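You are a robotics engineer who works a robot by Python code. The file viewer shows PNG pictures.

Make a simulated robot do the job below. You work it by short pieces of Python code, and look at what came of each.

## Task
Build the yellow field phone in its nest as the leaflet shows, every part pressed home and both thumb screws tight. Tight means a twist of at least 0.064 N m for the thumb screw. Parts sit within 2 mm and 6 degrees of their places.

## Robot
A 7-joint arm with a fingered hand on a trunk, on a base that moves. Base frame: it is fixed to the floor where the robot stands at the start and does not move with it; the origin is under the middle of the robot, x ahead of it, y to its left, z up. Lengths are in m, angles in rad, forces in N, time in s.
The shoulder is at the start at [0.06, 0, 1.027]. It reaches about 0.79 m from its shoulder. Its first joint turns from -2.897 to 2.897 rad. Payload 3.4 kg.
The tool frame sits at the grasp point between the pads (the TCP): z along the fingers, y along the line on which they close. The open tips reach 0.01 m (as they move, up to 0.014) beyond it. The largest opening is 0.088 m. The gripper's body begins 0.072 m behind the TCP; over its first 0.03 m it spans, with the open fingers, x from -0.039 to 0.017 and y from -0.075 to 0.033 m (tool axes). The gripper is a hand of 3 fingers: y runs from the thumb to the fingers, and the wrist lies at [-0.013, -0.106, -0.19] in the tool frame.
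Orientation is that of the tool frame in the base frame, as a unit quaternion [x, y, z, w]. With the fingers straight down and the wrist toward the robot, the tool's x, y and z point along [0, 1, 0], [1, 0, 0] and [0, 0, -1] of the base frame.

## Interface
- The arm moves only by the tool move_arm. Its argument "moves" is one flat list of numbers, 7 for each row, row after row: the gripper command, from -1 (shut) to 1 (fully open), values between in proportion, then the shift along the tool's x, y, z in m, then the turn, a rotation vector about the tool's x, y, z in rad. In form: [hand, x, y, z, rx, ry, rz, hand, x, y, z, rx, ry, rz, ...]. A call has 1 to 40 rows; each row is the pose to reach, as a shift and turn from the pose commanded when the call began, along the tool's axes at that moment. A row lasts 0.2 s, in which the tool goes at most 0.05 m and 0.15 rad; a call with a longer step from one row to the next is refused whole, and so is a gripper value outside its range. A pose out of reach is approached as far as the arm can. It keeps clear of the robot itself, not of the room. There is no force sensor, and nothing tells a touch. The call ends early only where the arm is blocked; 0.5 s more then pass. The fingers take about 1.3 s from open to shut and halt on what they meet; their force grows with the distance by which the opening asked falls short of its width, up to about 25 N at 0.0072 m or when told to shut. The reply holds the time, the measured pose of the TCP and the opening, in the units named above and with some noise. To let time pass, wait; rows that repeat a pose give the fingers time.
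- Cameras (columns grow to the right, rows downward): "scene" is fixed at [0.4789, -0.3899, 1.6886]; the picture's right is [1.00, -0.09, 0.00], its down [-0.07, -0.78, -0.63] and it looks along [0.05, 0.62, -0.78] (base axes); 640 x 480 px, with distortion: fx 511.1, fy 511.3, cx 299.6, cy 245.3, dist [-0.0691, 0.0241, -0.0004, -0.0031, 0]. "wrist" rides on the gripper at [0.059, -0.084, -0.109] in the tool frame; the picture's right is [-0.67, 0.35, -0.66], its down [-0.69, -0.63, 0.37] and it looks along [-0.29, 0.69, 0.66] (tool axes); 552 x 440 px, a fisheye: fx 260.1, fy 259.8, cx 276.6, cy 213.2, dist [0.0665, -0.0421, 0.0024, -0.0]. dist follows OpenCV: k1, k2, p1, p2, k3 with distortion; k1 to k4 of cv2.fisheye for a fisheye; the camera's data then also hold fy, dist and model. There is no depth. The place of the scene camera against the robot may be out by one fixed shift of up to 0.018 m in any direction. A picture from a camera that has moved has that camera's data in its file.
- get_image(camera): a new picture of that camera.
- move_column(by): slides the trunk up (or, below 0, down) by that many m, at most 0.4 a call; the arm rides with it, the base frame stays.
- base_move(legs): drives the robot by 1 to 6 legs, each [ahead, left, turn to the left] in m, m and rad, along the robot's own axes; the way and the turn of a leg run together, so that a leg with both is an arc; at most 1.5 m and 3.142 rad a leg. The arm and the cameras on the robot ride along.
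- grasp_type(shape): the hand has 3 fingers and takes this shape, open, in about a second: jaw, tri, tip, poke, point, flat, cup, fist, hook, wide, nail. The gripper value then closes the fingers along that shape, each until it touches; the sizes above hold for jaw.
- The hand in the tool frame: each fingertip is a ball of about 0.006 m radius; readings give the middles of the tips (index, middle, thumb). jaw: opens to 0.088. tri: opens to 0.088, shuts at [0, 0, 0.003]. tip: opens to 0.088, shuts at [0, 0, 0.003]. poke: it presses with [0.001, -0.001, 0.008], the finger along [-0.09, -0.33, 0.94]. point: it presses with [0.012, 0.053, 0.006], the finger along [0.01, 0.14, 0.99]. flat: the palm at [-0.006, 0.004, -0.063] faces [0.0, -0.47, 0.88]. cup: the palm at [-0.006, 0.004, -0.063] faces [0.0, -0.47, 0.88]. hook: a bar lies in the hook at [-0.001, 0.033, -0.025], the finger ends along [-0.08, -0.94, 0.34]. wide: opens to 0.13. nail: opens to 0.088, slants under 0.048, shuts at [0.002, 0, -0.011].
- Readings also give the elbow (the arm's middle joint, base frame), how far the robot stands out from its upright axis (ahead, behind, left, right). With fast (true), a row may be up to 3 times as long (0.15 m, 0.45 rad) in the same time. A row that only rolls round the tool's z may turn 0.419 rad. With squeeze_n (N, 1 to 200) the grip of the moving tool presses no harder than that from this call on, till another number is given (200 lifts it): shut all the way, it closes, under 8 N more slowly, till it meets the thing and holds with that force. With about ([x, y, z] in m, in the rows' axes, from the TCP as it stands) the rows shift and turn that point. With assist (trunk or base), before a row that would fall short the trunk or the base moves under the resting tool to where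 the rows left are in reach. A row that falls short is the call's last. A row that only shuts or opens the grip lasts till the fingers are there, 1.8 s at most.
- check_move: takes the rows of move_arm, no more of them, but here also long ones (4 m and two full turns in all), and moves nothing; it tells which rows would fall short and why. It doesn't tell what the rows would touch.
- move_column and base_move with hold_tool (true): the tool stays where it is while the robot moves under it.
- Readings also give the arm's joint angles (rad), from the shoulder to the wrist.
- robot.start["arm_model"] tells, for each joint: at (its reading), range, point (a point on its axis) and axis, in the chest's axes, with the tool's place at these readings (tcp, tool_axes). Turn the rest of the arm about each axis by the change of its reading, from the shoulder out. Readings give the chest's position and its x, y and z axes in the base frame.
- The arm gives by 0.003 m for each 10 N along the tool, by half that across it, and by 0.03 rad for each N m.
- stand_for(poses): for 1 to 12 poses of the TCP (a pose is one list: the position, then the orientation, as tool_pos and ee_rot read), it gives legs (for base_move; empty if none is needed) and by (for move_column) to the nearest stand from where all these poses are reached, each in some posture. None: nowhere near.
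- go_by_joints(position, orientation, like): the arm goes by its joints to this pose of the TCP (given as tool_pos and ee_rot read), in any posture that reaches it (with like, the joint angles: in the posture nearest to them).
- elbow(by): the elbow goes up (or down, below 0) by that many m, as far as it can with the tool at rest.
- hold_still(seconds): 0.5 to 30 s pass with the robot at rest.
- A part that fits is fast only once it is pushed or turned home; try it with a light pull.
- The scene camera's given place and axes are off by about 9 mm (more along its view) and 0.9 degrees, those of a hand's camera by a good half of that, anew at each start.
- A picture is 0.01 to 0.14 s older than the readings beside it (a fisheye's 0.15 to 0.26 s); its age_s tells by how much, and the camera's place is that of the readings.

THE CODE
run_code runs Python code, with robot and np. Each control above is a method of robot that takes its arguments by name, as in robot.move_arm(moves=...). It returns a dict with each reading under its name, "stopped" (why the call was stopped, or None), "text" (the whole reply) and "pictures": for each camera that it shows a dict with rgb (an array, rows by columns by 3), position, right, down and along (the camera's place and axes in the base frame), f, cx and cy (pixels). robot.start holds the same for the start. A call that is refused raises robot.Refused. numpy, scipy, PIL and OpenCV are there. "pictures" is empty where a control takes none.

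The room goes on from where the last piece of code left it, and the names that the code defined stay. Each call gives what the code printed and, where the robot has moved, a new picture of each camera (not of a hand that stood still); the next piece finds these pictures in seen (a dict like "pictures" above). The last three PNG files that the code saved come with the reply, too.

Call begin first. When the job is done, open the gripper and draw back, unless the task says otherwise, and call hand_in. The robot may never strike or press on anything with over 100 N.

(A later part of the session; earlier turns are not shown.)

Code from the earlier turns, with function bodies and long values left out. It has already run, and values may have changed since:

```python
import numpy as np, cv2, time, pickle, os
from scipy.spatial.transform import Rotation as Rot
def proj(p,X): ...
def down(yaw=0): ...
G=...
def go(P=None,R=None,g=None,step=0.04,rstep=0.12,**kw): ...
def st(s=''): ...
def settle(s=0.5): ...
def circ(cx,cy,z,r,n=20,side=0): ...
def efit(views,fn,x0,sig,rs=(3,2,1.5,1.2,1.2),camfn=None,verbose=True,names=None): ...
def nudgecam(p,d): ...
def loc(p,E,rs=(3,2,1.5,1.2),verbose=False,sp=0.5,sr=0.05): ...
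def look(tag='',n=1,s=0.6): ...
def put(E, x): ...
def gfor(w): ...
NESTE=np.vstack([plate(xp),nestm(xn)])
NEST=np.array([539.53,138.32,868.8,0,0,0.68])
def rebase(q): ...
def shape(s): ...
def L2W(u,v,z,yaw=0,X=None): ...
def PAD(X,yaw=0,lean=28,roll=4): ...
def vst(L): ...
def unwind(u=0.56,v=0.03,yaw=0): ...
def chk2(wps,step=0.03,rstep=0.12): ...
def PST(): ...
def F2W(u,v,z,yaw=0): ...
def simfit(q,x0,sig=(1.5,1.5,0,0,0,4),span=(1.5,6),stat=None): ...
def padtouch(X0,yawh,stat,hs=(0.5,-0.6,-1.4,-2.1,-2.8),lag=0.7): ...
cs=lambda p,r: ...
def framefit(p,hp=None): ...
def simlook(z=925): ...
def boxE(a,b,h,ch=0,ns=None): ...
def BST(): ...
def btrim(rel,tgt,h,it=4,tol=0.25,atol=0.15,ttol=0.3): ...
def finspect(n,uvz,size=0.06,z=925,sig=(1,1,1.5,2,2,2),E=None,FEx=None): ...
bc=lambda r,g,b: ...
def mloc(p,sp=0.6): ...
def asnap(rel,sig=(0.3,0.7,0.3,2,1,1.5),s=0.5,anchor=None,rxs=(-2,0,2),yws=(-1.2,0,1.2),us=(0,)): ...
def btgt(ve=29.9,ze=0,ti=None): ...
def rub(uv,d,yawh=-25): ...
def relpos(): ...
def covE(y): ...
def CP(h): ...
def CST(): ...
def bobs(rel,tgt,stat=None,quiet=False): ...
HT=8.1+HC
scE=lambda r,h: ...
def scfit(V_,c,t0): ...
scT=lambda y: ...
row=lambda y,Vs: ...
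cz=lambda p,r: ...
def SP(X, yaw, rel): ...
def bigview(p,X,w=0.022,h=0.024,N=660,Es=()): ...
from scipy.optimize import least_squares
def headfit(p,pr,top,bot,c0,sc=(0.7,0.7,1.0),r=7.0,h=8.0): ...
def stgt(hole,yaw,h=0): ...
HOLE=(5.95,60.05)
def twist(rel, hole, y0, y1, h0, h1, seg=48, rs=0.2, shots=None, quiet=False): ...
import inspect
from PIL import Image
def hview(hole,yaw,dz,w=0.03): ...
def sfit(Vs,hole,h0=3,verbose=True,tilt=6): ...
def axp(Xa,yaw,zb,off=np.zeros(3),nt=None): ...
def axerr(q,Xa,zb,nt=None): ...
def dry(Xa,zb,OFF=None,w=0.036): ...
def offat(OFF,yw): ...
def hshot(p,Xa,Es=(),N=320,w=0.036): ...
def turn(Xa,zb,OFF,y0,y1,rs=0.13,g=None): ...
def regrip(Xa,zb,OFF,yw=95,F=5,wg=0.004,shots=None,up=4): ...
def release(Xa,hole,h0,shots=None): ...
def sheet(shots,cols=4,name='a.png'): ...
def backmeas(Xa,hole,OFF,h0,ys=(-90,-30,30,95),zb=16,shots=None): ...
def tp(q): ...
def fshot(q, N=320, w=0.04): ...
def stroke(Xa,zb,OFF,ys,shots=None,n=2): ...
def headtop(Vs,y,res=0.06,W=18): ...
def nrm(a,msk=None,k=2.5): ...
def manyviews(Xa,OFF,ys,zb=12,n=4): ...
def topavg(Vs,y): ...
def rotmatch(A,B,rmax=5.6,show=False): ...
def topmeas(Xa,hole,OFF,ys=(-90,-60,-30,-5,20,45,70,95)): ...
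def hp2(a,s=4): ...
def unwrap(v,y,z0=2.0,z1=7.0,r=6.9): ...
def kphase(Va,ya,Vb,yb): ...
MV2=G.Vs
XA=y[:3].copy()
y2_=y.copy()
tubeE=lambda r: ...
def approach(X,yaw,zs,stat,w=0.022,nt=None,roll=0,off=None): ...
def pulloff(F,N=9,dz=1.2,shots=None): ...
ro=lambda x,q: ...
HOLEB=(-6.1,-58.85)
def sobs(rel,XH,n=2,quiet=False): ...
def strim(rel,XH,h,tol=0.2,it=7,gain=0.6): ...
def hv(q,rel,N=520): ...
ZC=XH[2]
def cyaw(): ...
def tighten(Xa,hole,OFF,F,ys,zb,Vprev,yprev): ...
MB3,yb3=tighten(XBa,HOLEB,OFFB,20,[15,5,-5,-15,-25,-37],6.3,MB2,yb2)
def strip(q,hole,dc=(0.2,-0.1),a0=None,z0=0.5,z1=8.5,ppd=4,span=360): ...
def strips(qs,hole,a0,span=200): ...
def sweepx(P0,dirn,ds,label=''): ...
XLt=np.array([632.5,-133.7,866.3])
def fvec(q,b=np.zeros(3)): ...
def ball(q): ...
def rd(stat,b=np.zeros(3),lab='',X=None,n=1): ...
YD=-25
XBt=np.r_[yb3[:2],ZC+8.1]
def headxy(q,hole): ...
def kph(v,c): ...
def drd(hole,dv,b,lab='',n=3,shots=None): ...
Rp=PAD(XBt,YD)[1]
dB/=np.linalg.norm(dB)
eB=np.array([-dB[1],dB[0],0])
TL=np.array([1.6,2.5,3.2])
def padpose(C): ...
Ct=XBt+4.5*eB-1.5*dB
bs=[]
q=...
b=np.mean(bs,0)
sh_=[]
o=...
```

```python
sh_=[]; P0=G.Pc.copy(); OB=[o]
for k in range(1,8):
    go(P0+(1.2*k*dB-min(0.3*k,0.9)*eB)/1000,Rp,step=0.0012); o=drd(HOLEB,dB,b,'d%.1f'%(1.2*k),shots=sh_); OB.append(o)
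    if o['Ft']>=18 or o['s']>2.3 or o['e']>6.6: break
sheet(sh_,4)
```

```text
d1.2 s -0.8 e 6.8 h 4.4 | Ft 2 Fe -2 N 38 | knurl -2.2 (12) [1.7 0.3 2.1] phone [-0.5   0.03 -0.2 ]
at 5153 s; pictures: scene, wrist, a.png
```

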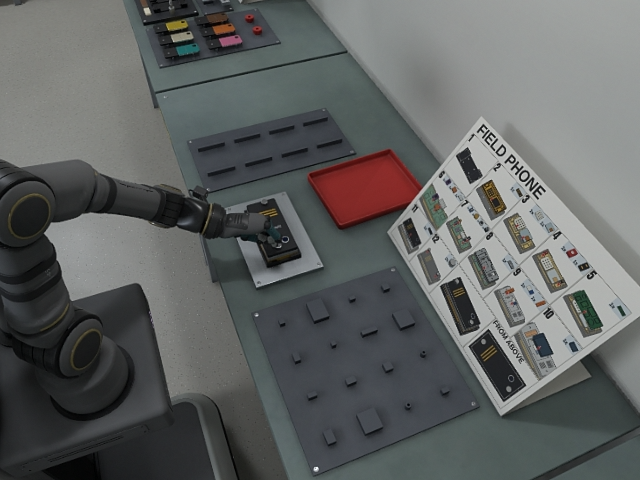

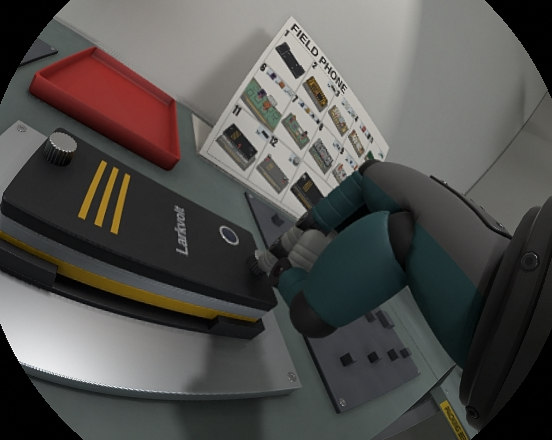

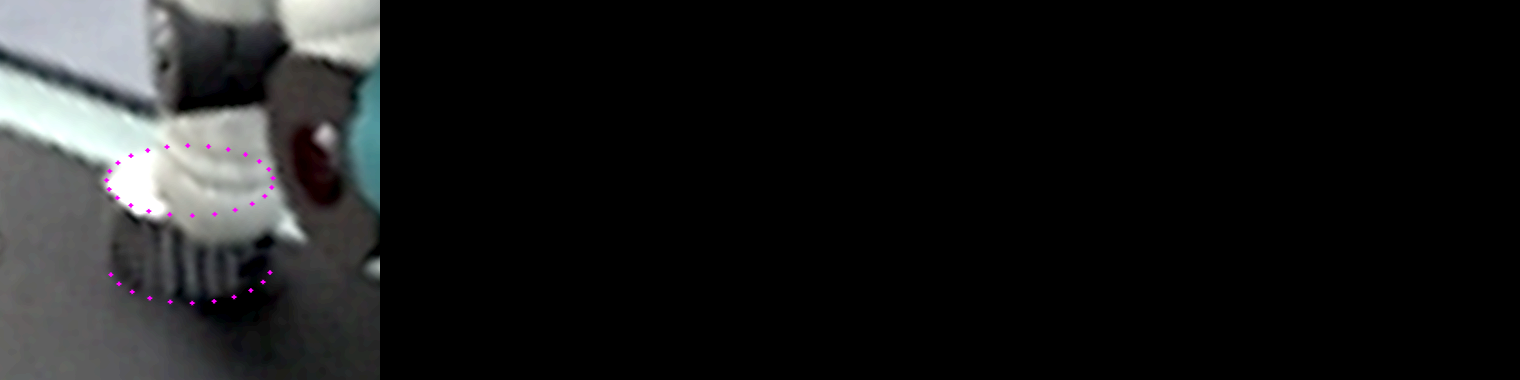

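```python
go(padpose(Ct+[0,0,4])+b/1000,Rp,step=0.003); sh_=[]
Ct=XBt+2.8*eB-1.5*dB; go(padpose(Ct+[0,0,3])+b/1000,Rp,step=0.002)
for z in (-1.5,-5,-9,-12):
    go(padpose(Ct+[0,0,z])+b/1000,Rp,step=0.0015); o=drd(HOLEB,dB,b,'z%.1f'%z,shots=sh_)
    if o['e']>6.2 or o['N']>38: break
sheet(sh_,4)
```

```text
z-1.5 s -0.7 e 2.7 h 3.0 | Ft 7 Fe 8 N -1 | knurl -0.7 (11) [1.5 0.3 3.5] phone [-1.78 -1.71 -0.22]
z-5.0 s -0.8 e 6.0 h 4.3 | Ft -7 Fe -7 N 15 | knurl -1.2 (12) [2.2 0.1 2.7] phone [-0.34  0.58 -0.15]
z-9.0 s -1.0 e 5.4 h 3.8 | Ft -6 Fe -15 N 25 | knurl -3.6 (13) [1.5 2.6 3.3] phone [-0.29 -0.31  0.13]
z-12.0 s -0.7 e 5.4 h 3.2 | Ft -4 Fe -15 N 34 | knurl -5.9 (14) [1.5 2.6 3.3] phone [-0.35 -0.78 -0.02]
at 5164 s; pictures: scene, wrist, a.png
```

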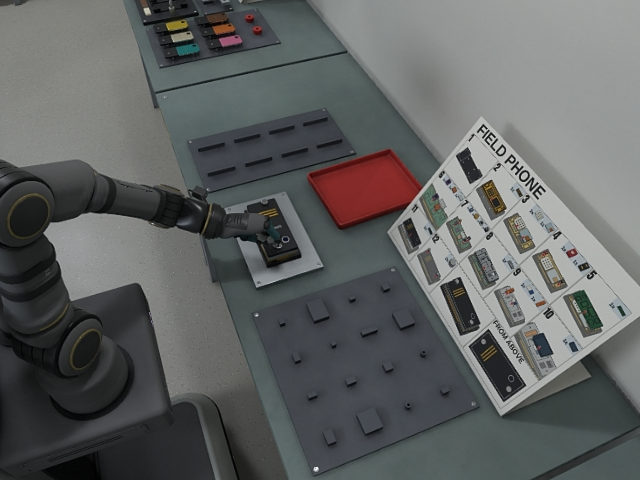

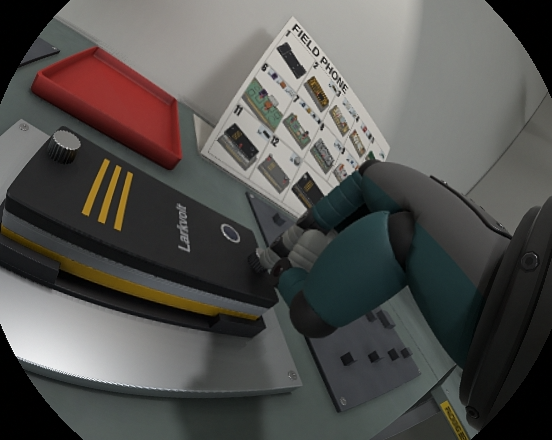

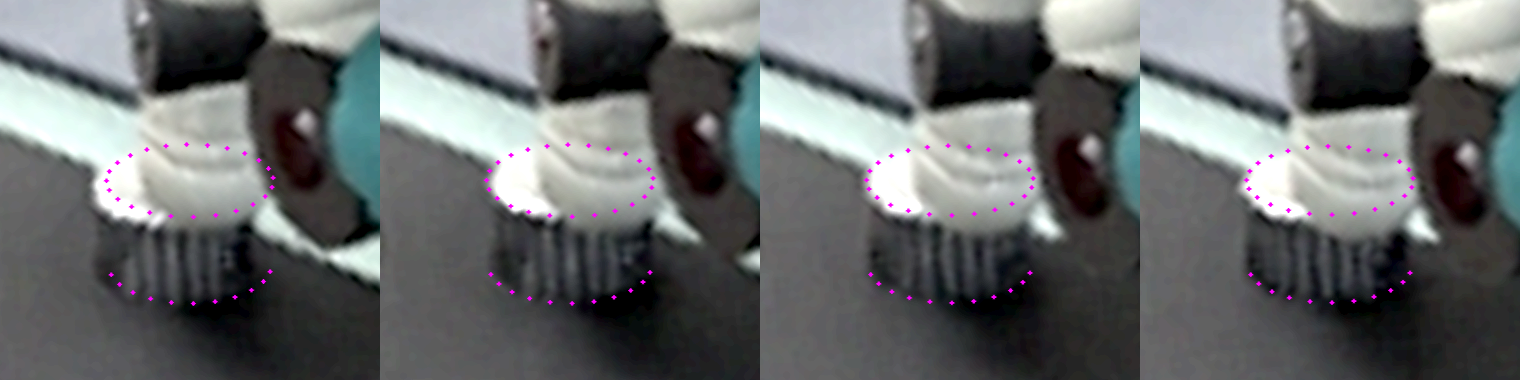

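```python
def headxy(q,hole):
    v=loc(q,PST(),sp=0.5); c=F2W(hole[0]+0.2,hole[1]-0.08,HT+0.1)[:3]; return v,c,G.XF
sh_=[]; P0=G.Pc.copy(); o=drd(HOLEB,dB,b,'d0',shots=sh_); OB=[o]; F0=o['Ft']
for k in range(1,8):
    go(P0+(1.2*k*dB-min(0.25*k,1.0)*eB-[0,0,min(0.5*k,1.5)])/1000,Rp,step=0.0012); o=drd(HOLEB,dB,b,'d%.1f'%(1.2*k),shots=sh_); OB.append(o)
    if o['Ft']>=18 or o['s']>2.5 or o['h']<1.8: break
sheet(sh_,4)
```

```text
d0 s -0.6 e 5.3 h 3.4 | Ft -7 Fe -17 N 35 | knurl -7.1 (14) [1.5 2.6 3.3] phone [-0.61 -0.29 -0.03]
d1.2 s -1.0 e 5.6 h 4.2 | Ft 0 Fe -21 N 36 | knurl -7.2 (13) [1.1 3.  2.4] phone [-0.61 -0.29 -0.03]
d2.4 s -1.0 e 4.9 h 4.3 | Ft 8 Fe -18 N 38 | knurl -7.5 (13) [1.1 3.  2.4] phone [-0.61 -0.29 -0.03]
d3.6 s -0.7 e 4.6 h 4.2 | Ft 15 Fe -18 N 40 | knurl 6.5 (12) [1.1 3.  2.4] phone [-0.61 -0.29 -0.03]
d4.8 s -0.3 e 4.5 h 4.1 | Ft 20 Fe -18 N 40 | knurl 6.4 (12) [1.1 3.  2.4] phone [-0.61 -0.29 -0.03]
at 5173 s; pictures: scene, wrist, a.png
```

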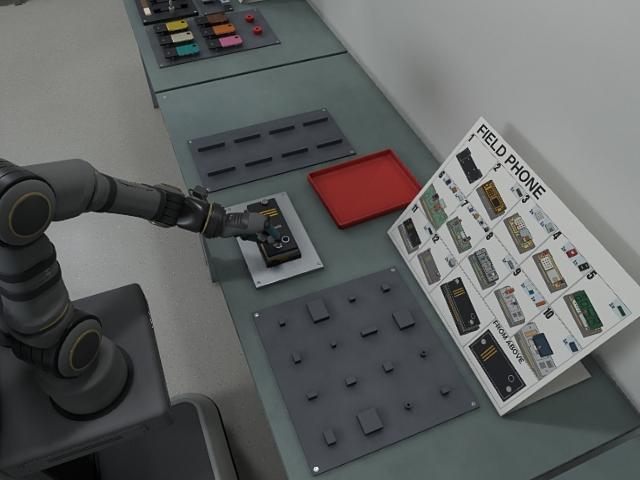

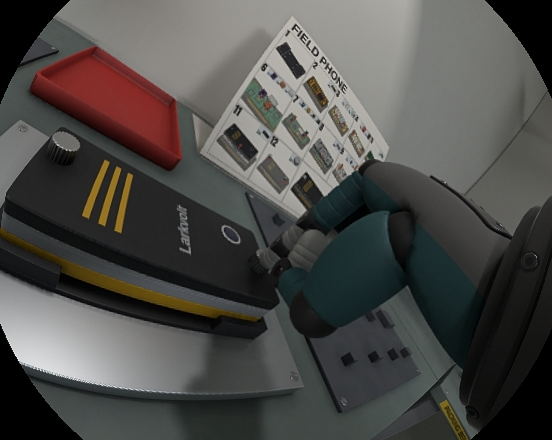

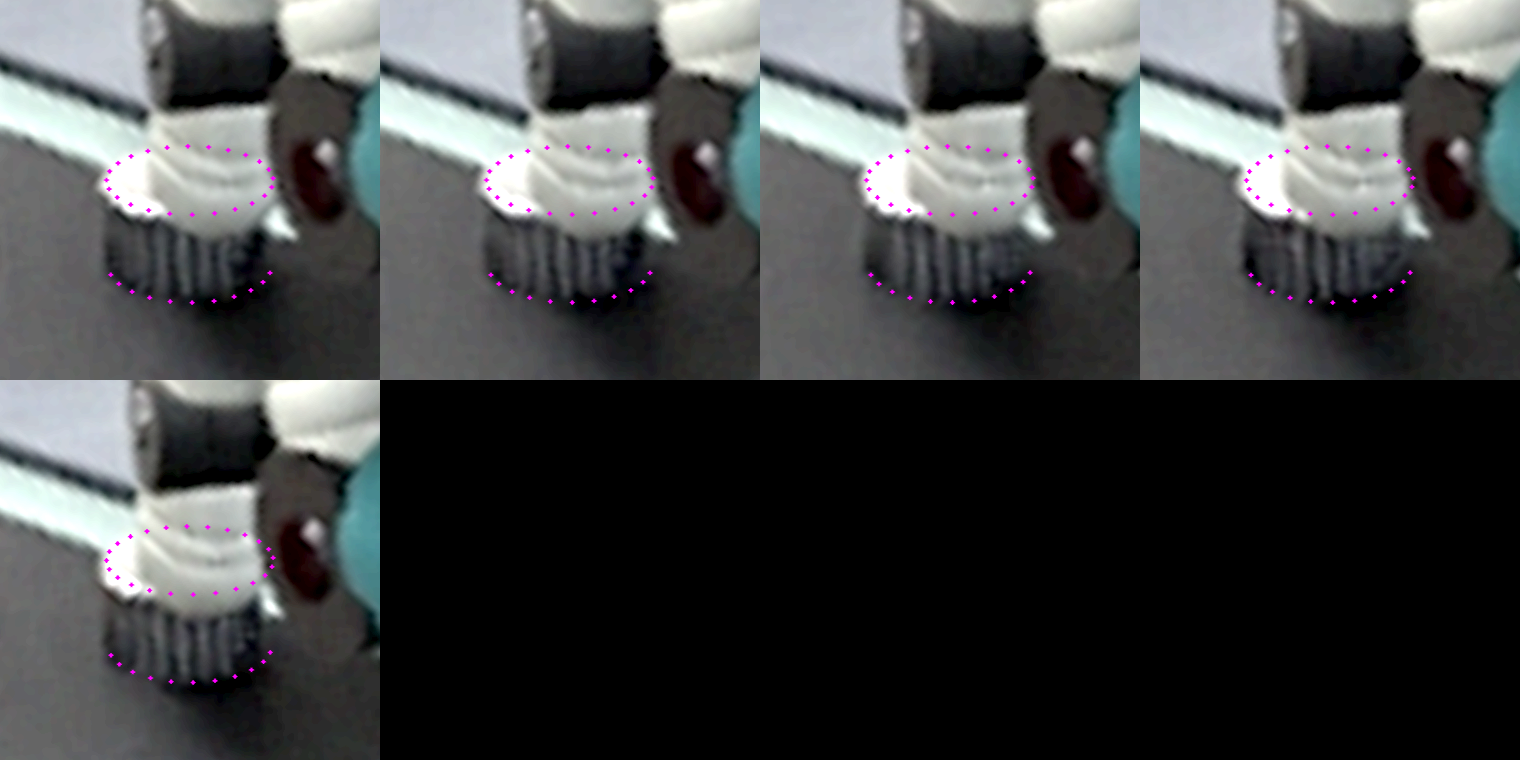

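```python
sh_=[]
for k in (5,6):
    go(P0+(1.2*k*dB-0.8*eB-[0,0,2.0])/1000,Rp,step=0.0012); o=drd(HOLEB,dB,b,'d%.1f'%(1.2*k),shots=sh_); OB.append(o)
    if o['s']>2.0 or o['h']<1.8: break
go(P0+((1.2*k-4.0)*dB-0.8*eB-[0,0,2.0])/1000,Rp,step=0.002); o=drd(HOLEB,dB,b,'eased',shots=sh_)
go(G.Pc+[0,0,0.008],step=0.002); go(G.Pc+[0,0,0.012],step=0.004); o=drd(HOLEB,dB,b,'free',shots=sh_); G.errmax=9
sheet(sh_,4)
```

```text
d6.0 s 0.2 e 3.4 h 3.5 | Ft 23 Fe -18 N 40 | knurl 5.8 (12) [0.9 3.9 3.3] phone [-0.61 -0.29 -0.03]
d7.2 s 0.7 e 3.5 h 3.0 | Ft 31 Fe -13 N 41 | knurl 6.1 (15) [1.4 2.8 3.6] phone [-0.61 -0.29 -0.03]
eased s 0.6 e 3.8 h 2.8 | Ft 6 Fe -15 N 41 | knurl 6.4 (14) [1.4 2.8 3.6] phone [-0.61 -0.29 -0.03]
free s 2.3 e 4.8 h 11.9 | Ft -1 Fe 2 N 0 | knurl 6.6 (11) [ 2.1 -0.4  1.9] phone [-0.61 -0.29 -0.03]
at 5183 s; pictures: scene, wrist, a.png
```

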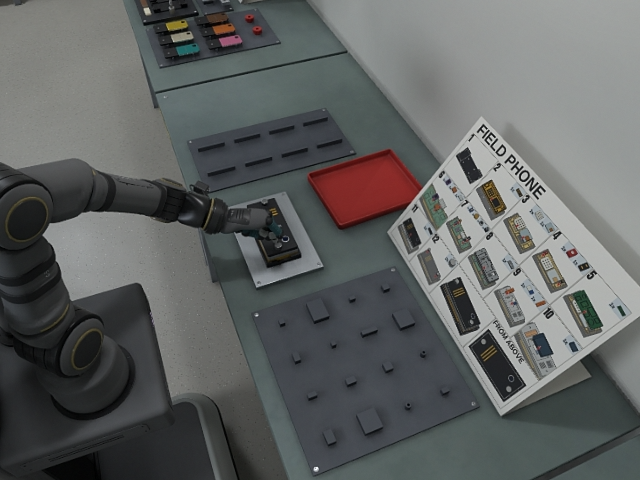

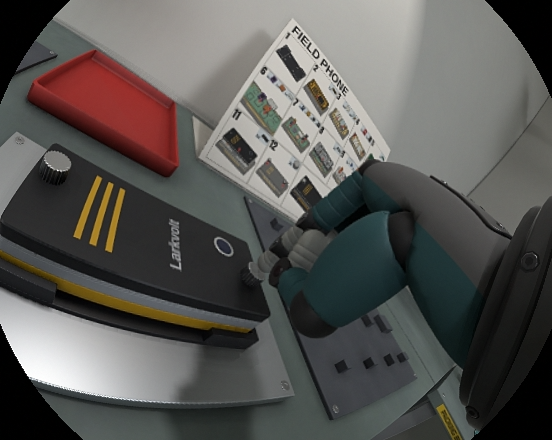

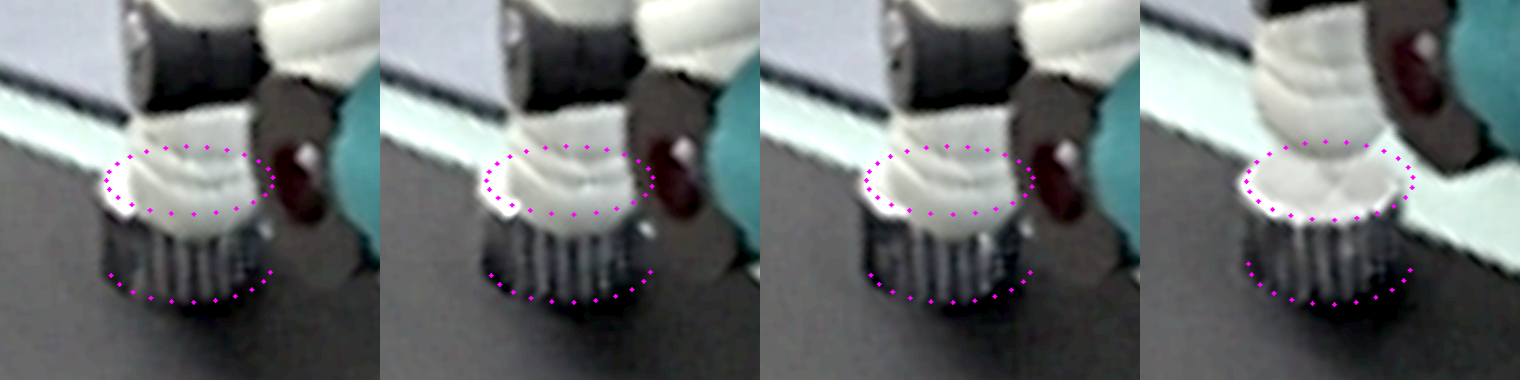

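```python
go(G.Pc+[0,0,0.02],step=0.01); q=look(n=3); 
XAt=F2W(HOLE[0]+0.2,HOLE[1],HT+8.1)[:3]; dA=-dB; eA=-eB; Ct=XAt+5.3*eA-1.2*dA
print(chk2([(padpose(Ct+[0,0,30]),Rp,G.grip),(padpose(Ct-[0,0,14]),Rp,G.grip)],0.03))
go(padpose(Ct+[0,0,30]),Rp,step=0.02); go(padpose(Ct+[0,0,14]),Rp,step=0.01); settle(0.5); rebase(loc(look(n=3),PST())); bs=[]; sh_=[]
for z in (9,6.5,4):
    go(padpose(Ct+[0,0,z]),Rp,step=0.003); settle(0.5); q=loc(look(n=2),PST(),sp=0.5); bs.append((G.Pc-q['TP'])*1000)
print(np.round(bs,2)); b=np.mean(bs,0); G.errmax=25; st()
o=drd(HOLE,dA,b,'free',shots=sh_)
for z in (0.5,-1.5,-3.5):
    go(padpose(Ct+[0,0,z])+b/1000,Rp,step=0.0015); o=drd(HOLE,dA,b,'z%.1f'%z,shots=sh_)
    if o['e']>6.3: break
sheet(sh_,4)
```

```text
(6, 'every row is in reach')
[[-0.   -0.25 -0.84]
 [ 0.55  0.1  -0.58]
 [ 0.42  0.4  -0.7 ]]
 P [0.5464 0.1962 0.9154] err mm [ 0.7 -0.8  1.5] deg [-0.1  -0.26 -0.  ] gap 0.0001 q [-0.9   0.32  0.01  2.   -1.41  1.1   2.3 ]
free s -1.2 e 1.9 h 10.5 | Ft -2 Fe -0 N -0 | knurl -0.8 (7) [ 2.1 -0.4  1.9] phone [-0.61 -0.29 -0.03]
z0.5 s -1.8 e 2.1 h 5.4 | Ft -1 Fe -3 N -1 | knurl -0.3 (7) [ 2.2 -1.1  2.4] phone [-0.61 -0.29 -0.03]
z-1.5 s -1.2 e 4.9 h 4.5 | Ft -1 Fe -2 N 2 | knurl -0.1 (8) [1.7 1.7 3.4] phone [-0.61 -0.29 -0.03]
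z-3.5 s -1.2 e 4.3 h 3.9 | Ft -1 Fe -1 N 7 | knurl 1.0 (8) [1.6 1.2 3.2] phone [-0.61 -0.29 -0.03]
at 5201 s; pictures: scene, wrist, a.png
```

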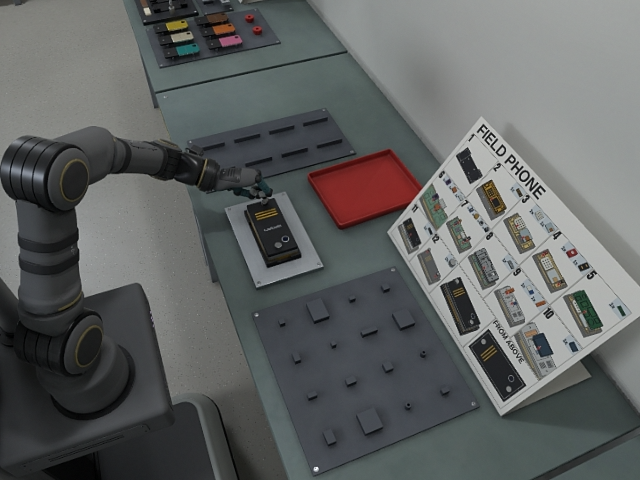

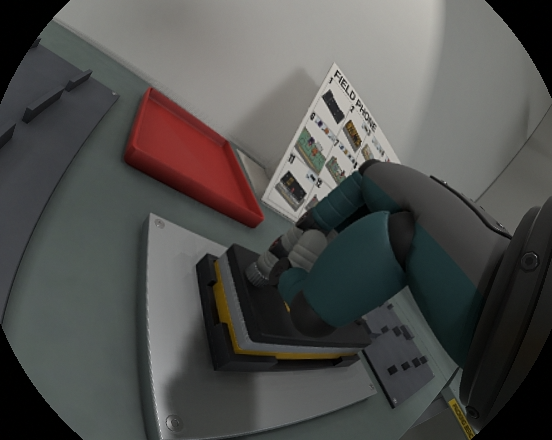

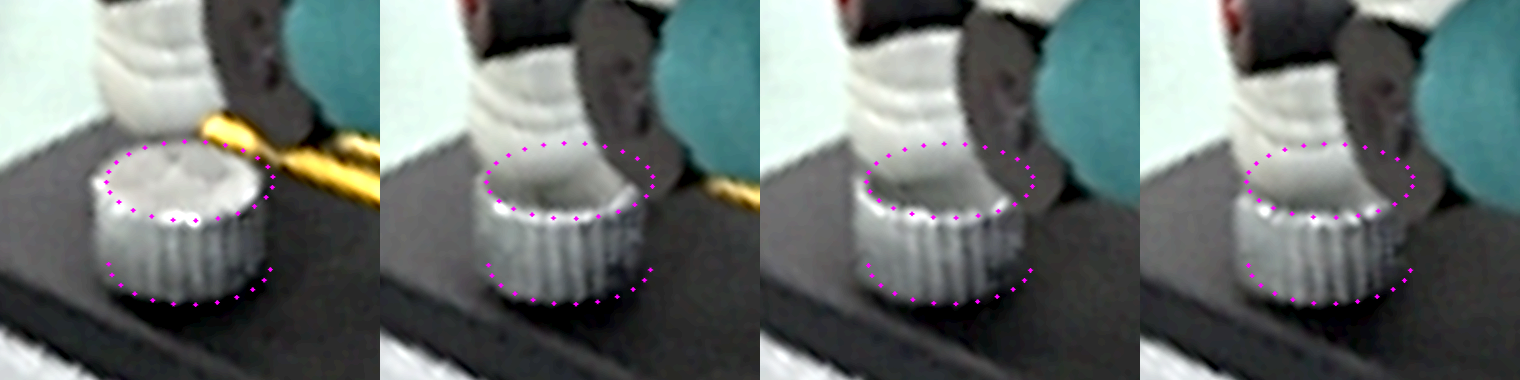

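```python
c0=o['c']; HE_=vst([circ(0,0,0,7,40,side=1),circ(0,0,8,7,40,side=1)])
yy_=efit([o['v']],lambda y:put(HE_,[y[0],y[1],c0[2],0,0,0]),c0[:2]+[0.7,0.6],[0.8,0.8],rs=(2.5,2,1.5,1.2),verbose=False); DC=np.r_[yy_-c0[:2],0]; print(DC,G.fit['n'],G.fit['inl'])
def headxy(q,hole):
    v=loc(q,PST(),sp=0.5); c=F2W(hole[0]+0.2,hole[1]-0.08,HT+0.1)[:3]+DC; return v,c,G.XF
sh_=[]; fw=0.6
for z in (-3.5,-6.5,-9.5,-12.5):
    go(padpose(Ct+fw*eA+[0,0,z])+b/1000,Rp,step=0.0015); o=drd(HOLE,dA,b,'z%.1f fw%.1f'%(z,fw),shots=sh_)
    if o['e']>6.2 or o['N']>38: break
    fw+=float(np.clip(0.7*(4.9-o['e'])+0.3,-0.5,1.2))
sheet(sh_,4)
```

```text
[0.9848 0.3756 0.    ] 35 0.5714285714285714
z-3.5 fw0.6 s -0.4 e 3.3 h 4.8 | Ft -1 Fe -2 N 7 | knurl -5.8 (8) [1.7 0.8 1.7] phone [-0.61 -0.29 -0.03]
z-6.5 fw1.8 s -0.9 e 3.4 h 3.2 | Ft -0 Fe -1 N 15 | knurl -6.0 (7) [ 1.9 -0.4  2.2] phone [-0.61 -0.29 -0.03]
z-9.5 fw3.0 s -1.4 e 2.2 h 3.0 | Ft 4 Fe -4 N 26 | knurl -1.2 (7) [ 1.8 -3.1  1. ] phone [-0.61 -0.29 -0.03]
z-12.5 fw4.2 s -2.6 e 2.5 h 2.3 | Ft 3 Fe -2 N 38 | knurl -1.7 (7) [ 3.1 -4.   1.4] phone [-0.61 -0.29 -0.03]
at 5209 s; pictures: scene, wrist, a.png
```

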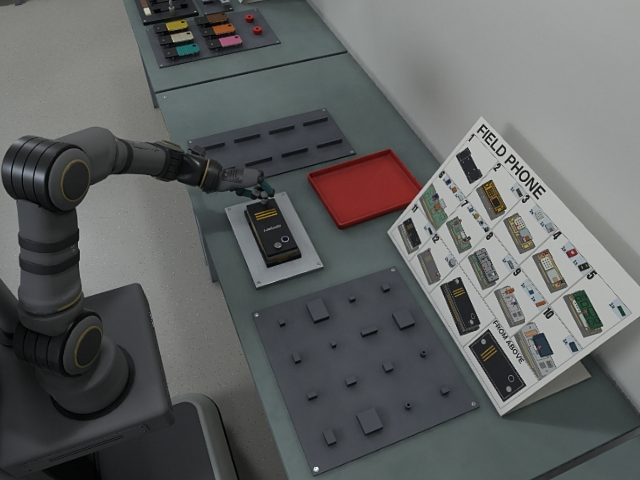

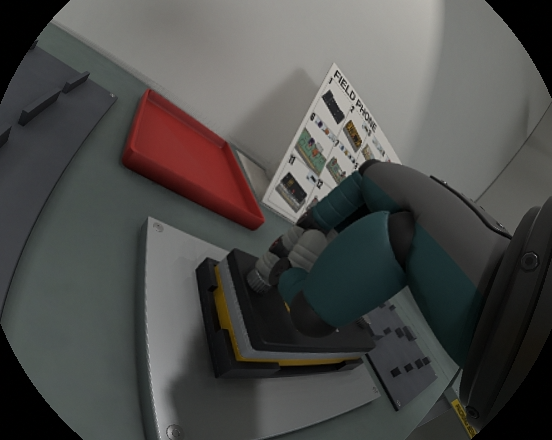

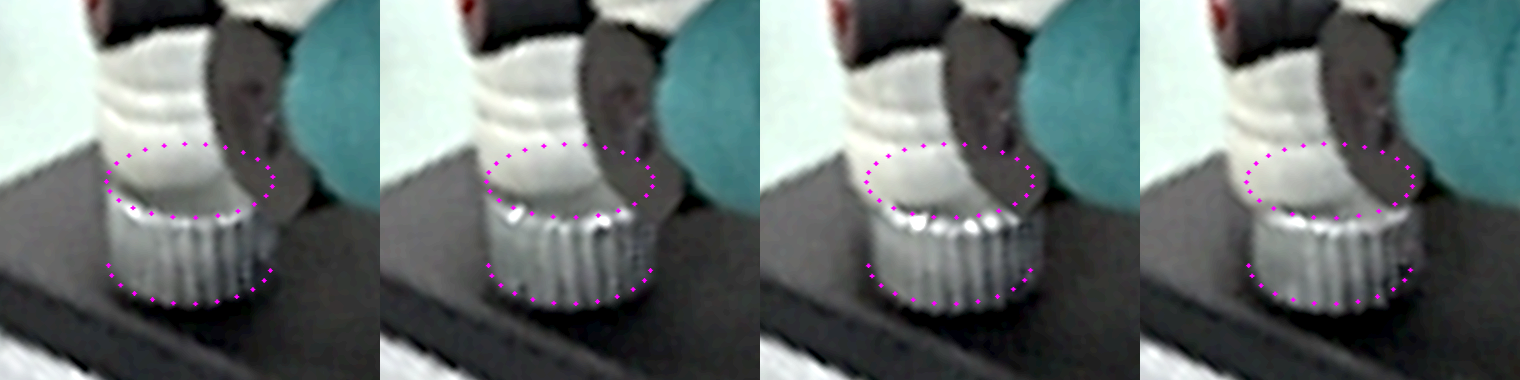

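```python
go(padpose(Ct+1.5*eA+[0,0,-4])+b/1000,Rp,step=0.002); go(padpose(Ct+[0,0,5])+b/1000,Rp,step=0.003); sh_=[]
Ct=XAt+7.4*eA-1.2*dA; go(padpose(Ct+[0,0,4])+b/1000,Rp,step=0.002); o=drd(HOLE,dA,b,'free',shots=sh_)
for z,fw in ((0.5,0),(-1.5,0),(-3.5,0),(-6.5,0.3),(-9.5,0.7),(-12.5,1.0)):
    go(padpose(Ct+fw*eA+[0,0,z])+b/1000,Rp,step=0.0015); o=drd(HOLE,dA,b,'z%.1f fw%.1f'%(z,fw),shots=sh_)
    if o['e']>6.6 or o['N']>38: break
sheet(sh_,4)
```

```text
free s -2.3 e -0.3 h 9.3 | Ft 5 Fe -10 N -1 | knurl -2.0 (6) [ 2.7 -5.2 -0.4] phone [-0.61 -0.29 -0.03]
z0.5 fw0.0 s -3.8 e 2.2 h 6.1 | Ft 8 Fe -14 N 1 | knurl 3.5 (7) [ 3.6 -3.7  0.8] phone [-0.61 -0.29 -0.03]
z-1.5 fw0.0 s -3.8 e 2.0 h 4.3 | Ft 8 Fe -15 N 4 | knurl -1.3 (7) [ 3.7 -4.2  1.3] phone [-0.61 -0.29 -0.03]
z-3.5 fw0.0 s -2.2 e 1.9 h 3.8 | Ft 7 Fe -13 N 9 | knurl -1.7 (6) [ 2.2 -4.   1. ] phone [-0.61 -0.29 -0.03]
z-6.5 fw0.3 s -1.3 e 2.3 h 3.9 | Ft 5 Fe -13 N 18 | knurl -1.9 (7) [ 1.7 -3.5  0.5] phone [-0.61 -0.29 -0.03]
z-9.5 fw0.7 s -1.2 e 2.2 h 3.5 | Ft 3 Fe -9 N 28 | knurl -1.3 (7) [ 1.7 -3.5  0.5] phone [-0.61 -0.29 -0.03]
z-12.5 fw1.0 s -1.7 e 2.5 h 3.2 | Ft 3 Fe -6 N 37 | knurl -1.7 (7) [ 2.2 -3.   0.7] phone [-0.61 -0.29 -0.03]
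at 5225 s; pictures: scene, wrist, a.png
```

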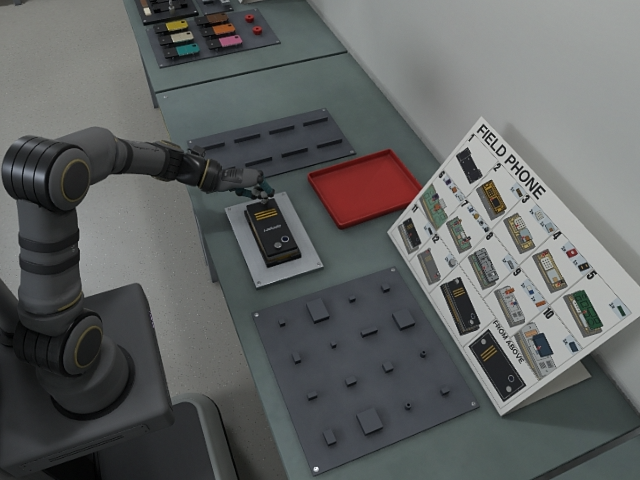

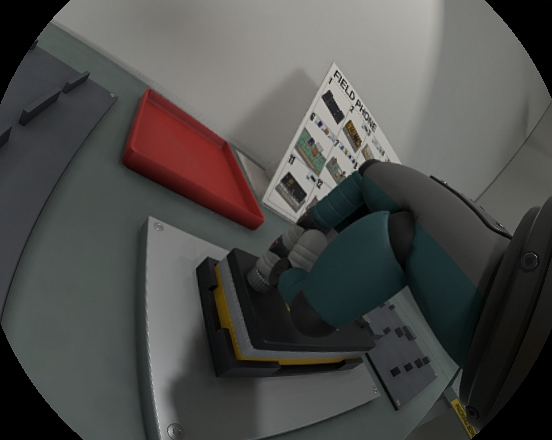

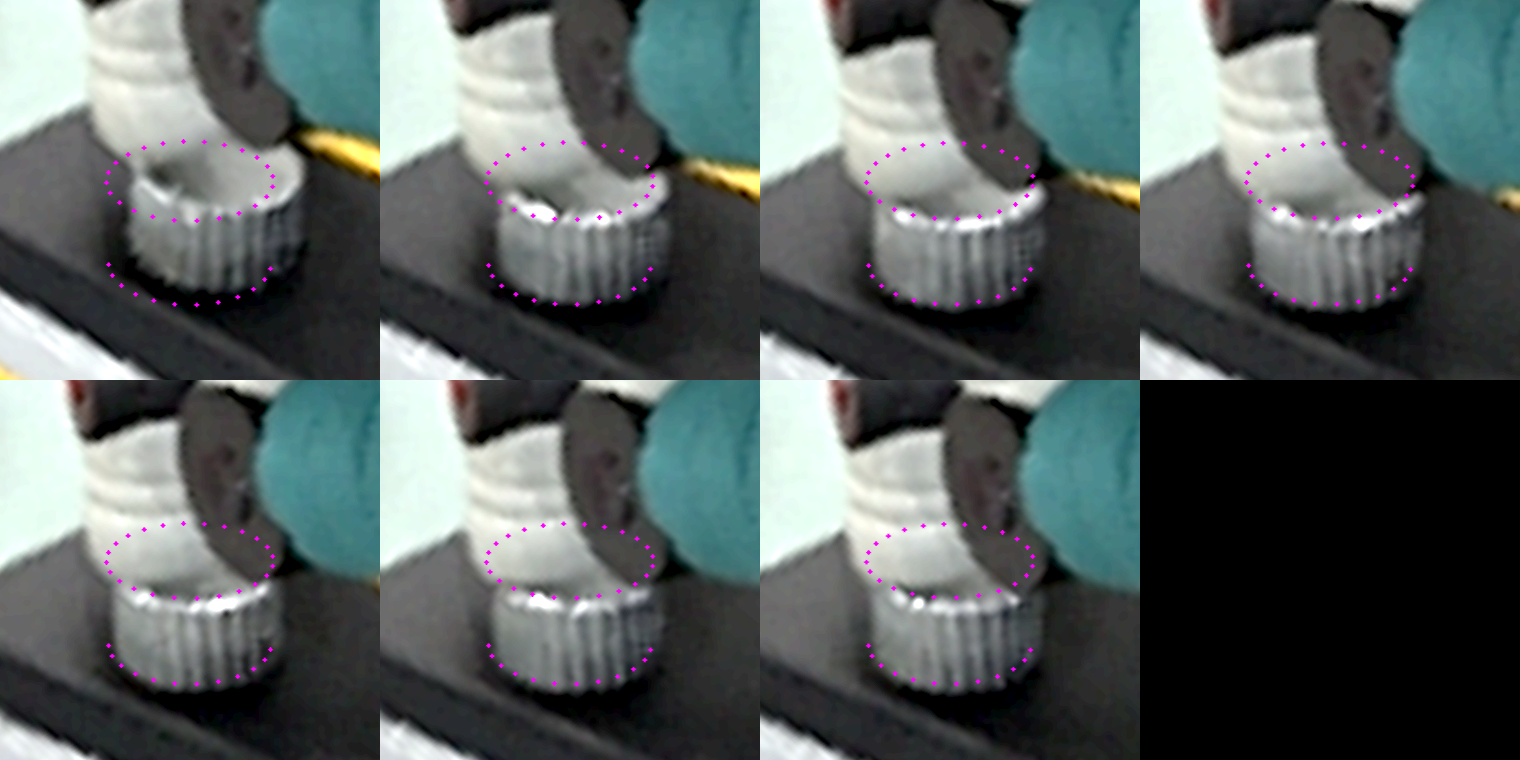

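```python
go(padpose(Ct+[0,0,-4])+b/1000,Rp,step=0.002); go(padpose(Ct+[0,0,6])+b/1000,Rp,step=0.003); go(G.Pc+[0,0,0.04],step=0.01); G.errmax=9
shape('tri'); go(g=gfor(0.04)); go(G.Pc+[0,0,0.02],down(YD),rstep=0.12); go(G.Pc,down(0)); unwind()
go(*axp(XA,0,ZC+50)); go(*axp(XA,0,ZC+20),step=0.01); settle(0.5); rebase(loc(look(n=2),PST())); cyaw(); OFF0=np.zeros((7,3))
XA=F2W(HOLE[0]+0.2,HOLE[1],HT)[:3]
y3_,_=topmeas(XA,HOLE,OFF0); MV3=G.Vs; kphase(MV2,y2_,MV3,y3_); st()
x6=efit([loc(v,NESTE) for v in MV3],lambda x:put(G.FE,x),G.XF,[0.6,0.6,0.6,0.6,0.6,0.5],verbose=False); print((x6-NEST).round(2),G.fit['n'],G.fit['inl'])
```

```text
joints P [0.5592 0.0302 1.0996] err mm [-0.8  0.2 -0.4] deg [ 0.02  0.16 -0.33] gap 0.039 q [-0.09 -0.13  0.06  1.91 -0.14  0.72  0.24]
 P [0.5608 0.0299 0.9591] err mm [ 0.8 -0.1 -0.9] deg [ 0.16 -0.02  0.15] gap 0.039 q [-0.11 -0.08  0.04  2.06 -0.18  0.53  0.28]
frame [-0.68  0.16  9.16  0.    0.    0.06] moved [-0.08  0.45  0.    0.    0.    0.09]
head bottom [0.36 0.1  0.06] tilt [-0.   0.2] 280 0.73
knurl turn (ccw+, mod 15): 0.1 [ 4.6  5.   2.  -1.4 -0.9  0.5 -0.2  0.6]
 P [0.5444 0.1968 0.9093] err mm [0.1 0.  0. ] deg [-0.02 -0.23  0.03] gap 0.039 q [ 0.42  0.64  0.97  1.57  0.12  0.96 -1.33]
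[-0.66  0.21  9.16  0.02  0.61  0.02] 426 0.8145539906103286
at 5269 s; pictures: scene, wrist
```

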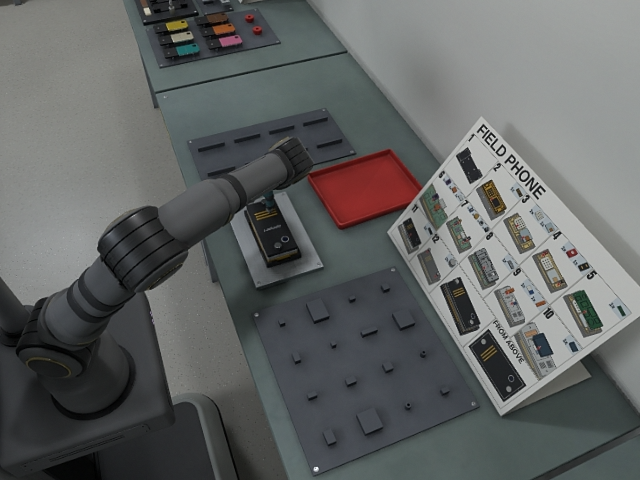

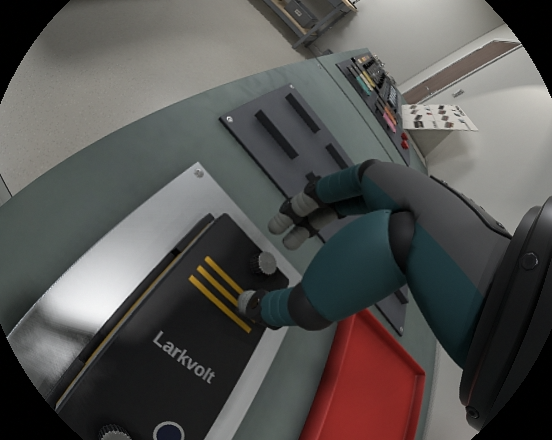

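```python
XAt=np.r_[y3_[:2],ZC+8.1]; YD=90; Rp=PAD(XAt,YD)[1]; dA=Rp[:,0].copy(); dA[2]=0; dA/=np.linalg.norm(dA); eA=np.array([-dA[1],dA[0],0]); print(dA,eA)
Ct=XAt+3.0*eA-1.5*dA; DC=np.r_[y3_[:2]-F2W(HOLE[0]+0.2,HOLE[1]-0.08,HT)[:2],0]
go(G.Pc+[0,0,0.05],step=0.015); shape('poke'); r_=chk2([(padpose(Ct+[0,0,45]),Rp,G.grip),(padpose(Ct-[0,0,14]),Rp,G.grip)],0.03); print(r_)
assert 'every' in r_[1]
go(padpose(Ct+[0,0,45]),Rp,step=0.02,rstep=0.1); go(padpose(Ct+[0,0,14]),Rp,step=0.01); settle(0.5); rebase(loc(look(n=3),PST())); bs=[]; sh_=[]
for z in (9,6.5,4):
    go(padpose(Ct+[0,0,z]),Rp,step=0.003); settle(0.5); q=loc(look(n=2),PST(),sp=0.5); bs.append((G.Pc-q['TP'])*1000)
print(np.round(bs,2)); b=np.mean(bs,0); G.errmax=25; st()
o=drd(HOLE,dA,b,'free',shots=sh_)
if o['e']<7:
    for z in (0.5,-1.5,-3.5):
        go(padpose(Ct+[0,0,z])+b/1000,Rp,step=0.0015); o=drd(HOLE,dA,b,'z%.1f'%z,shots=sh_)
        if o['e']>6.8: break
sheet(sh_,4)
```

```text
[-1.  0.  0.] [-0. -1.  0.]
(7, 'every row is in reach')
[[ 0.49 -0.28  0.2 ]
 [ 0.6  -0.7   0.13]
 [ 0.11  0.03  0.13]]
 P [0.5469 0.1924 0.9137] err mm [-0.7  0.4 -0.2] deg [ 0.26  0.07 -0.22] gap 0.0001 q [ 0.75  0.89  1.16  1.72  0.46  0.84 -1.67]
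free s -0.7 e 4.8 h 8.7 | Ft 2 Fe -2 N -0 | knurl 6.6 (11) [2.2 0.3 3.4] phone [-0.68  0.16  0.06]
z0.5 s -0.5 e 1.9 h 5.3 | Ft -2 Fe 19 N -0 | knurl -2.3 (8) [2.2 0.3 3.4] phone [-0.68  0.16  0.06]
z-1.5 s -1.6 e 6.5 h 5.5 | Ft 1 Fe 2 N 4 | knurl -7.1 (11) [ 1.6 -0.8  1.5] phone [-0.68  0.16  0.06]
z-3.5 s -1.2 e 7.1 h 7.1 | Ft -1 Fe -28 N 17 | knurl -8.0 (8) [1.8 2.5 3.3] phone [-0.68  0.16  0.06]
at 5289 s; pictures: scene, wrist, a.png
```

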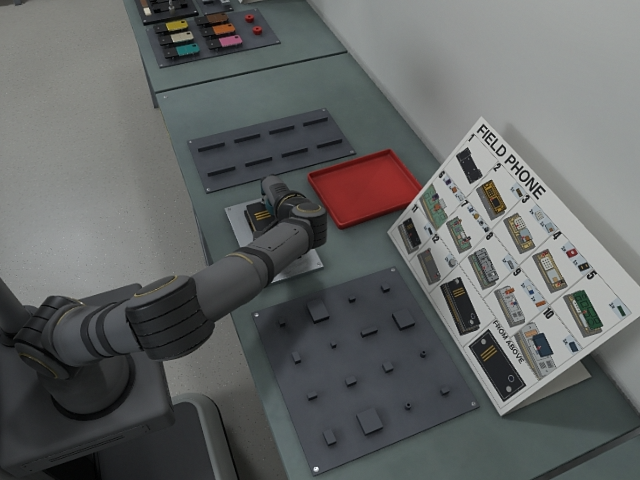

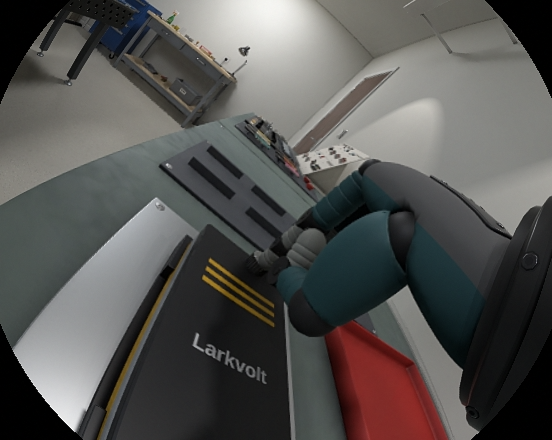

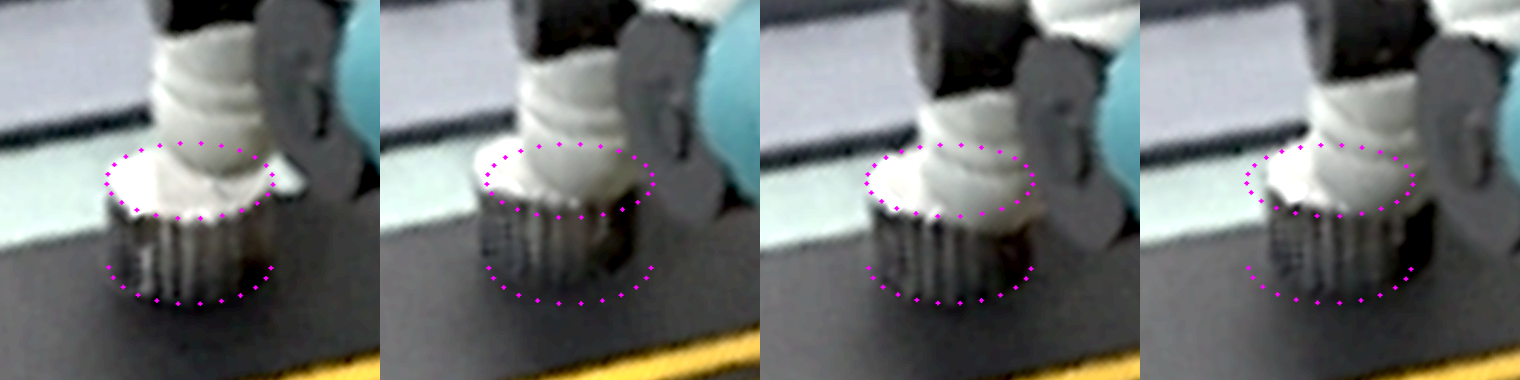

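```python
go(padpose(Ct+[0,0,5])+b/1000,Rp,step=0.003); settle(0.5); sh_=[]; o=drd(HOLE,dA,b,'free',shots=sh_,n=4); VREF=o['v']
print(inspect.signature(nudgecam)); t_=nudgecam(VREF,np.array([1.,0,0,0,0,0])); print((t_['position']-VREF['position'])*1000,(t_['TP']-VREF['TP'])*1000)
t_=nudgecam(VREF,np.array([0,0,0,1.,0,0])); print((t_['position']-VREF['position'])*1000,(t_['TP']-VREF['TP'])*1000, np.degrees(Rot.from_matrix(t_['TR']@VREF['TR'].T).as_rotvec()))
def gray(p,s): return cv2.GaussianBlur(np.log(np.maximum(p['rgb'].astype(np.float32).mean(2),4)),(0,0),s)
def samp(im,uv_): return cv2.remap(im,uv_[:,0].astype(np.float32)[None],uv_[:,1].astype(np.float32)[None],cv2.INTER_CUBIC)[0]
def mkref(v):
    U_,V_2=np.meshgrid(np.arange(-22,20,0.6),np.arange(-25,49,0.6)); X=np.array([F2W(a_,b_,HT)[:3] for a_,b_ in zip(U_.ravel(),V_2.ravel())])/1000; uv_=proj(v,X)
    g=gray(v,1.5); gm=np.hypot(cv2.Sobel(g,cv2.CV_32F,1,0),cv2.Sobel(g,cv2.CV_32F,0,1)); ok=(uv_[:,1]<432)&(uv_[:,0]<272)&(uv_[:,0]>5)&(samp(gm,uv_)>0.25); X=X[ok]; uv_=uv_[ok]
    im=v['rgb'].copy()
    for x_,y_ in uv_: im[int(y_),int(x_)]=(255,0,255)
    Image.fromarray(cv2.resize(im[180:,60:380],None,fx=3,fy=3)).save('b.png'); return X,{s:samp(gray(v,s)-gray(v,8),uv_) for s in (2.5,1.0)}
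REF=mkref(VREF); print(len(REF[0])); sheet(sh_,1)
```

```text
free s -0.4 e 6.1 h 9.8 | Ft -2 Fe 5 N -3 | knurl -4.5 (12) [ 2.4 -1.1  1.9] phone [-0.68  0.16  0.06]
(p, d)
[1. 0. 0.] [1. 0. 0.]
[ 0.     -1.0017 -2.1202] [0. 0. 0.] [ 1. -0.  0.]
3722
at 5292 s; pictures: scene, wrist, b.png, a.png
```

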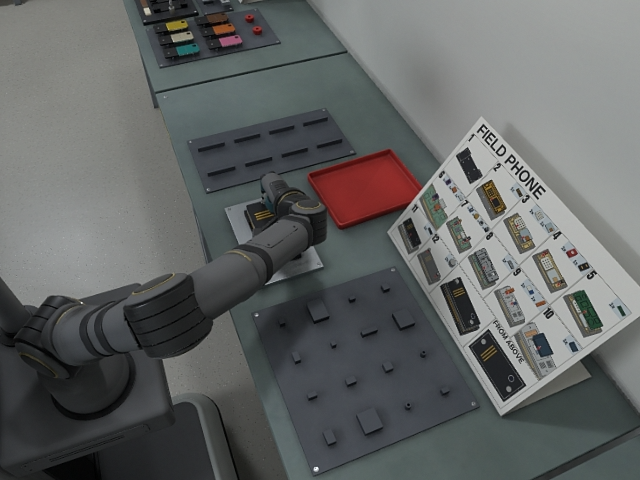

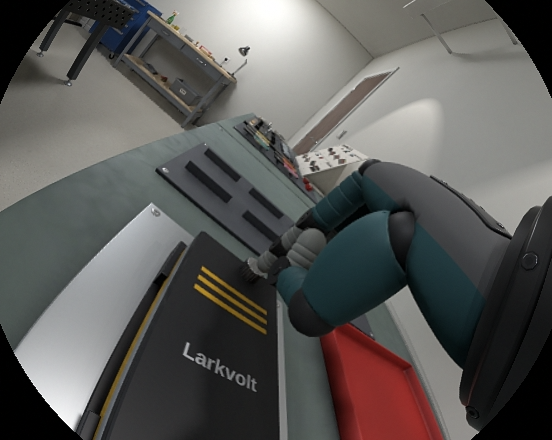

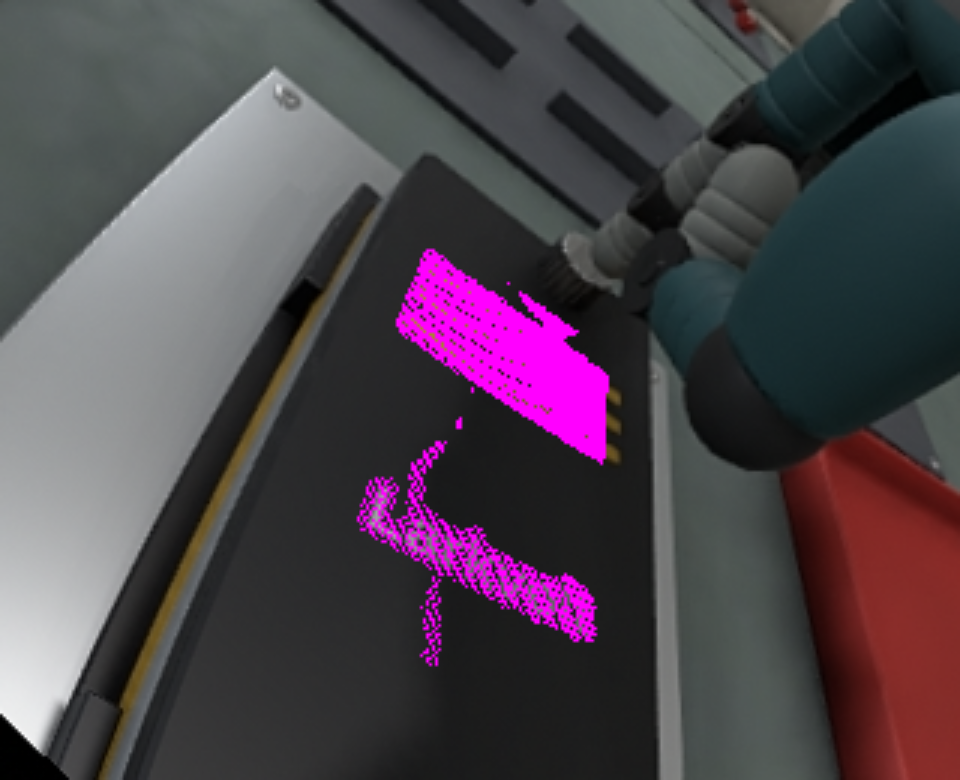

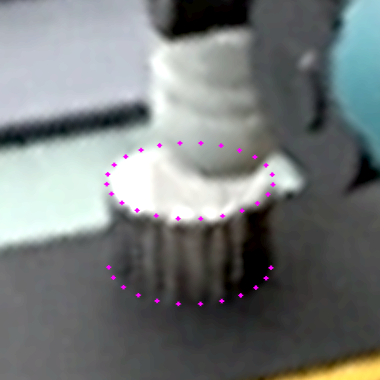

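```python
def trk(q):
    X,I=REF; v0=dict(VREF); v0.update({k:q[k] for k in ('rgb','P','R','Pc','Rc','q','gap','tips','id')})
    for k in [k for k in v0 if k not in q]: v0.pop(k)
    x0=np.r_[(q['P']-VREF['P'])*1000,0,0,0]; best=None
    for j in ([0,0,0],[0,1.2,0],[0,-1.2,0]):
        x=x0+np.r_[j,0,0,0]
        for s in (2.5,1.0):
            g=gray(q,s)-gray(q,8); f=lambda x:np.r_[(samp(g,proj(nudgecam(v0,x),X))-I[s])*3,x[3:]/0.3]
            r_=least_squares(f,x,jac=lambda x:np.stack([(f(x+e)-f(x-e))/(2*e.sum()) for e in np.diag([.15,.15,.15,.05,.05,.05])],1),loss='soft_l1',f_scale=0.3,max_nfev=12); x=r_.x
        if best is None or r_.cost<best[0]: best=(r_.cost,x)
    G.trk=best; return nudgecam(v0,best[1])
def headxy(q,hole):
    v=trk(q); c=F2W(hole[0]+0.2,hole[1]-0.08,HT+0.1)[:3]+DC; return v,c,G.XF
Ct=XAt+2.6*eA-1.5*dA; sh_=[]; bs=[]
for z in (7,5,3.5):
    go(padpose(Ct+[0,0,z]),Rp,step=0.002); settle(0.5); v=trk(look(n=2)); bs.append((G.Pc-v['TP'])*1000); print(G.trk[0].round(1),G.trk[1].round(2))
print(np.round(bs,2)); b=np.mean(bs,0)
for z in (0.5,-1.5,-3.5,-6.5):
    go(padpose(Ct+[0,0,z])+b/1000,Rp,step=0.0015); o=drd(HOLE,dA,b,'z%.1f'%z,shots=sh_)
    if o['e']>6.8 and z<-1: break
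sheet(sh_,4)
```

```text
21.7 [-0.03  0.4   1.62  0.06 -0.05 -0.04]
19.7 [-0.54 -0.14  0.21  0.02  0.01  0.02]
20.9 [-0.6   0.23 -1.18  0.02 -0.06 -0.03]
[[ 0.3  -0.71  1.07]
 [ 0.81 -0.17  0.49]
 [ 0.87 -0.55  0.37]]
z0.5 s -2.0 e 2.0 h 6.9 | Ft 1 Fe 1 N -0 | knurl -7.1 (10) [1.3 3.2 3. ] phone [-0.68  0.16  0.06]
z-1.5 s -0.2 e 5.1 h 5.8 | Ft -3 Fe 2 N 3 | knurl -6.7 (13) [2.5 0.2 1.6] phone [-0.68  0.16  0.06]
z-3.5 s -0.5 e 4.4 h 4.5 | Ft -4 Fe -2 N 9 | knurl -7.3 (12) [2.  0.9 3. ] phone [-0.68  0.16  0.06]
z-6.5 s -0.7 e 5.0 h 3.7 | Ft -2 Fe 0 N 19 | knurl -6.1 (12) [ 2.  -0.1  2.8] phone [-0.68  0.16  0.06]
at 5305 s; pictures: scene, wrist, a.png
```

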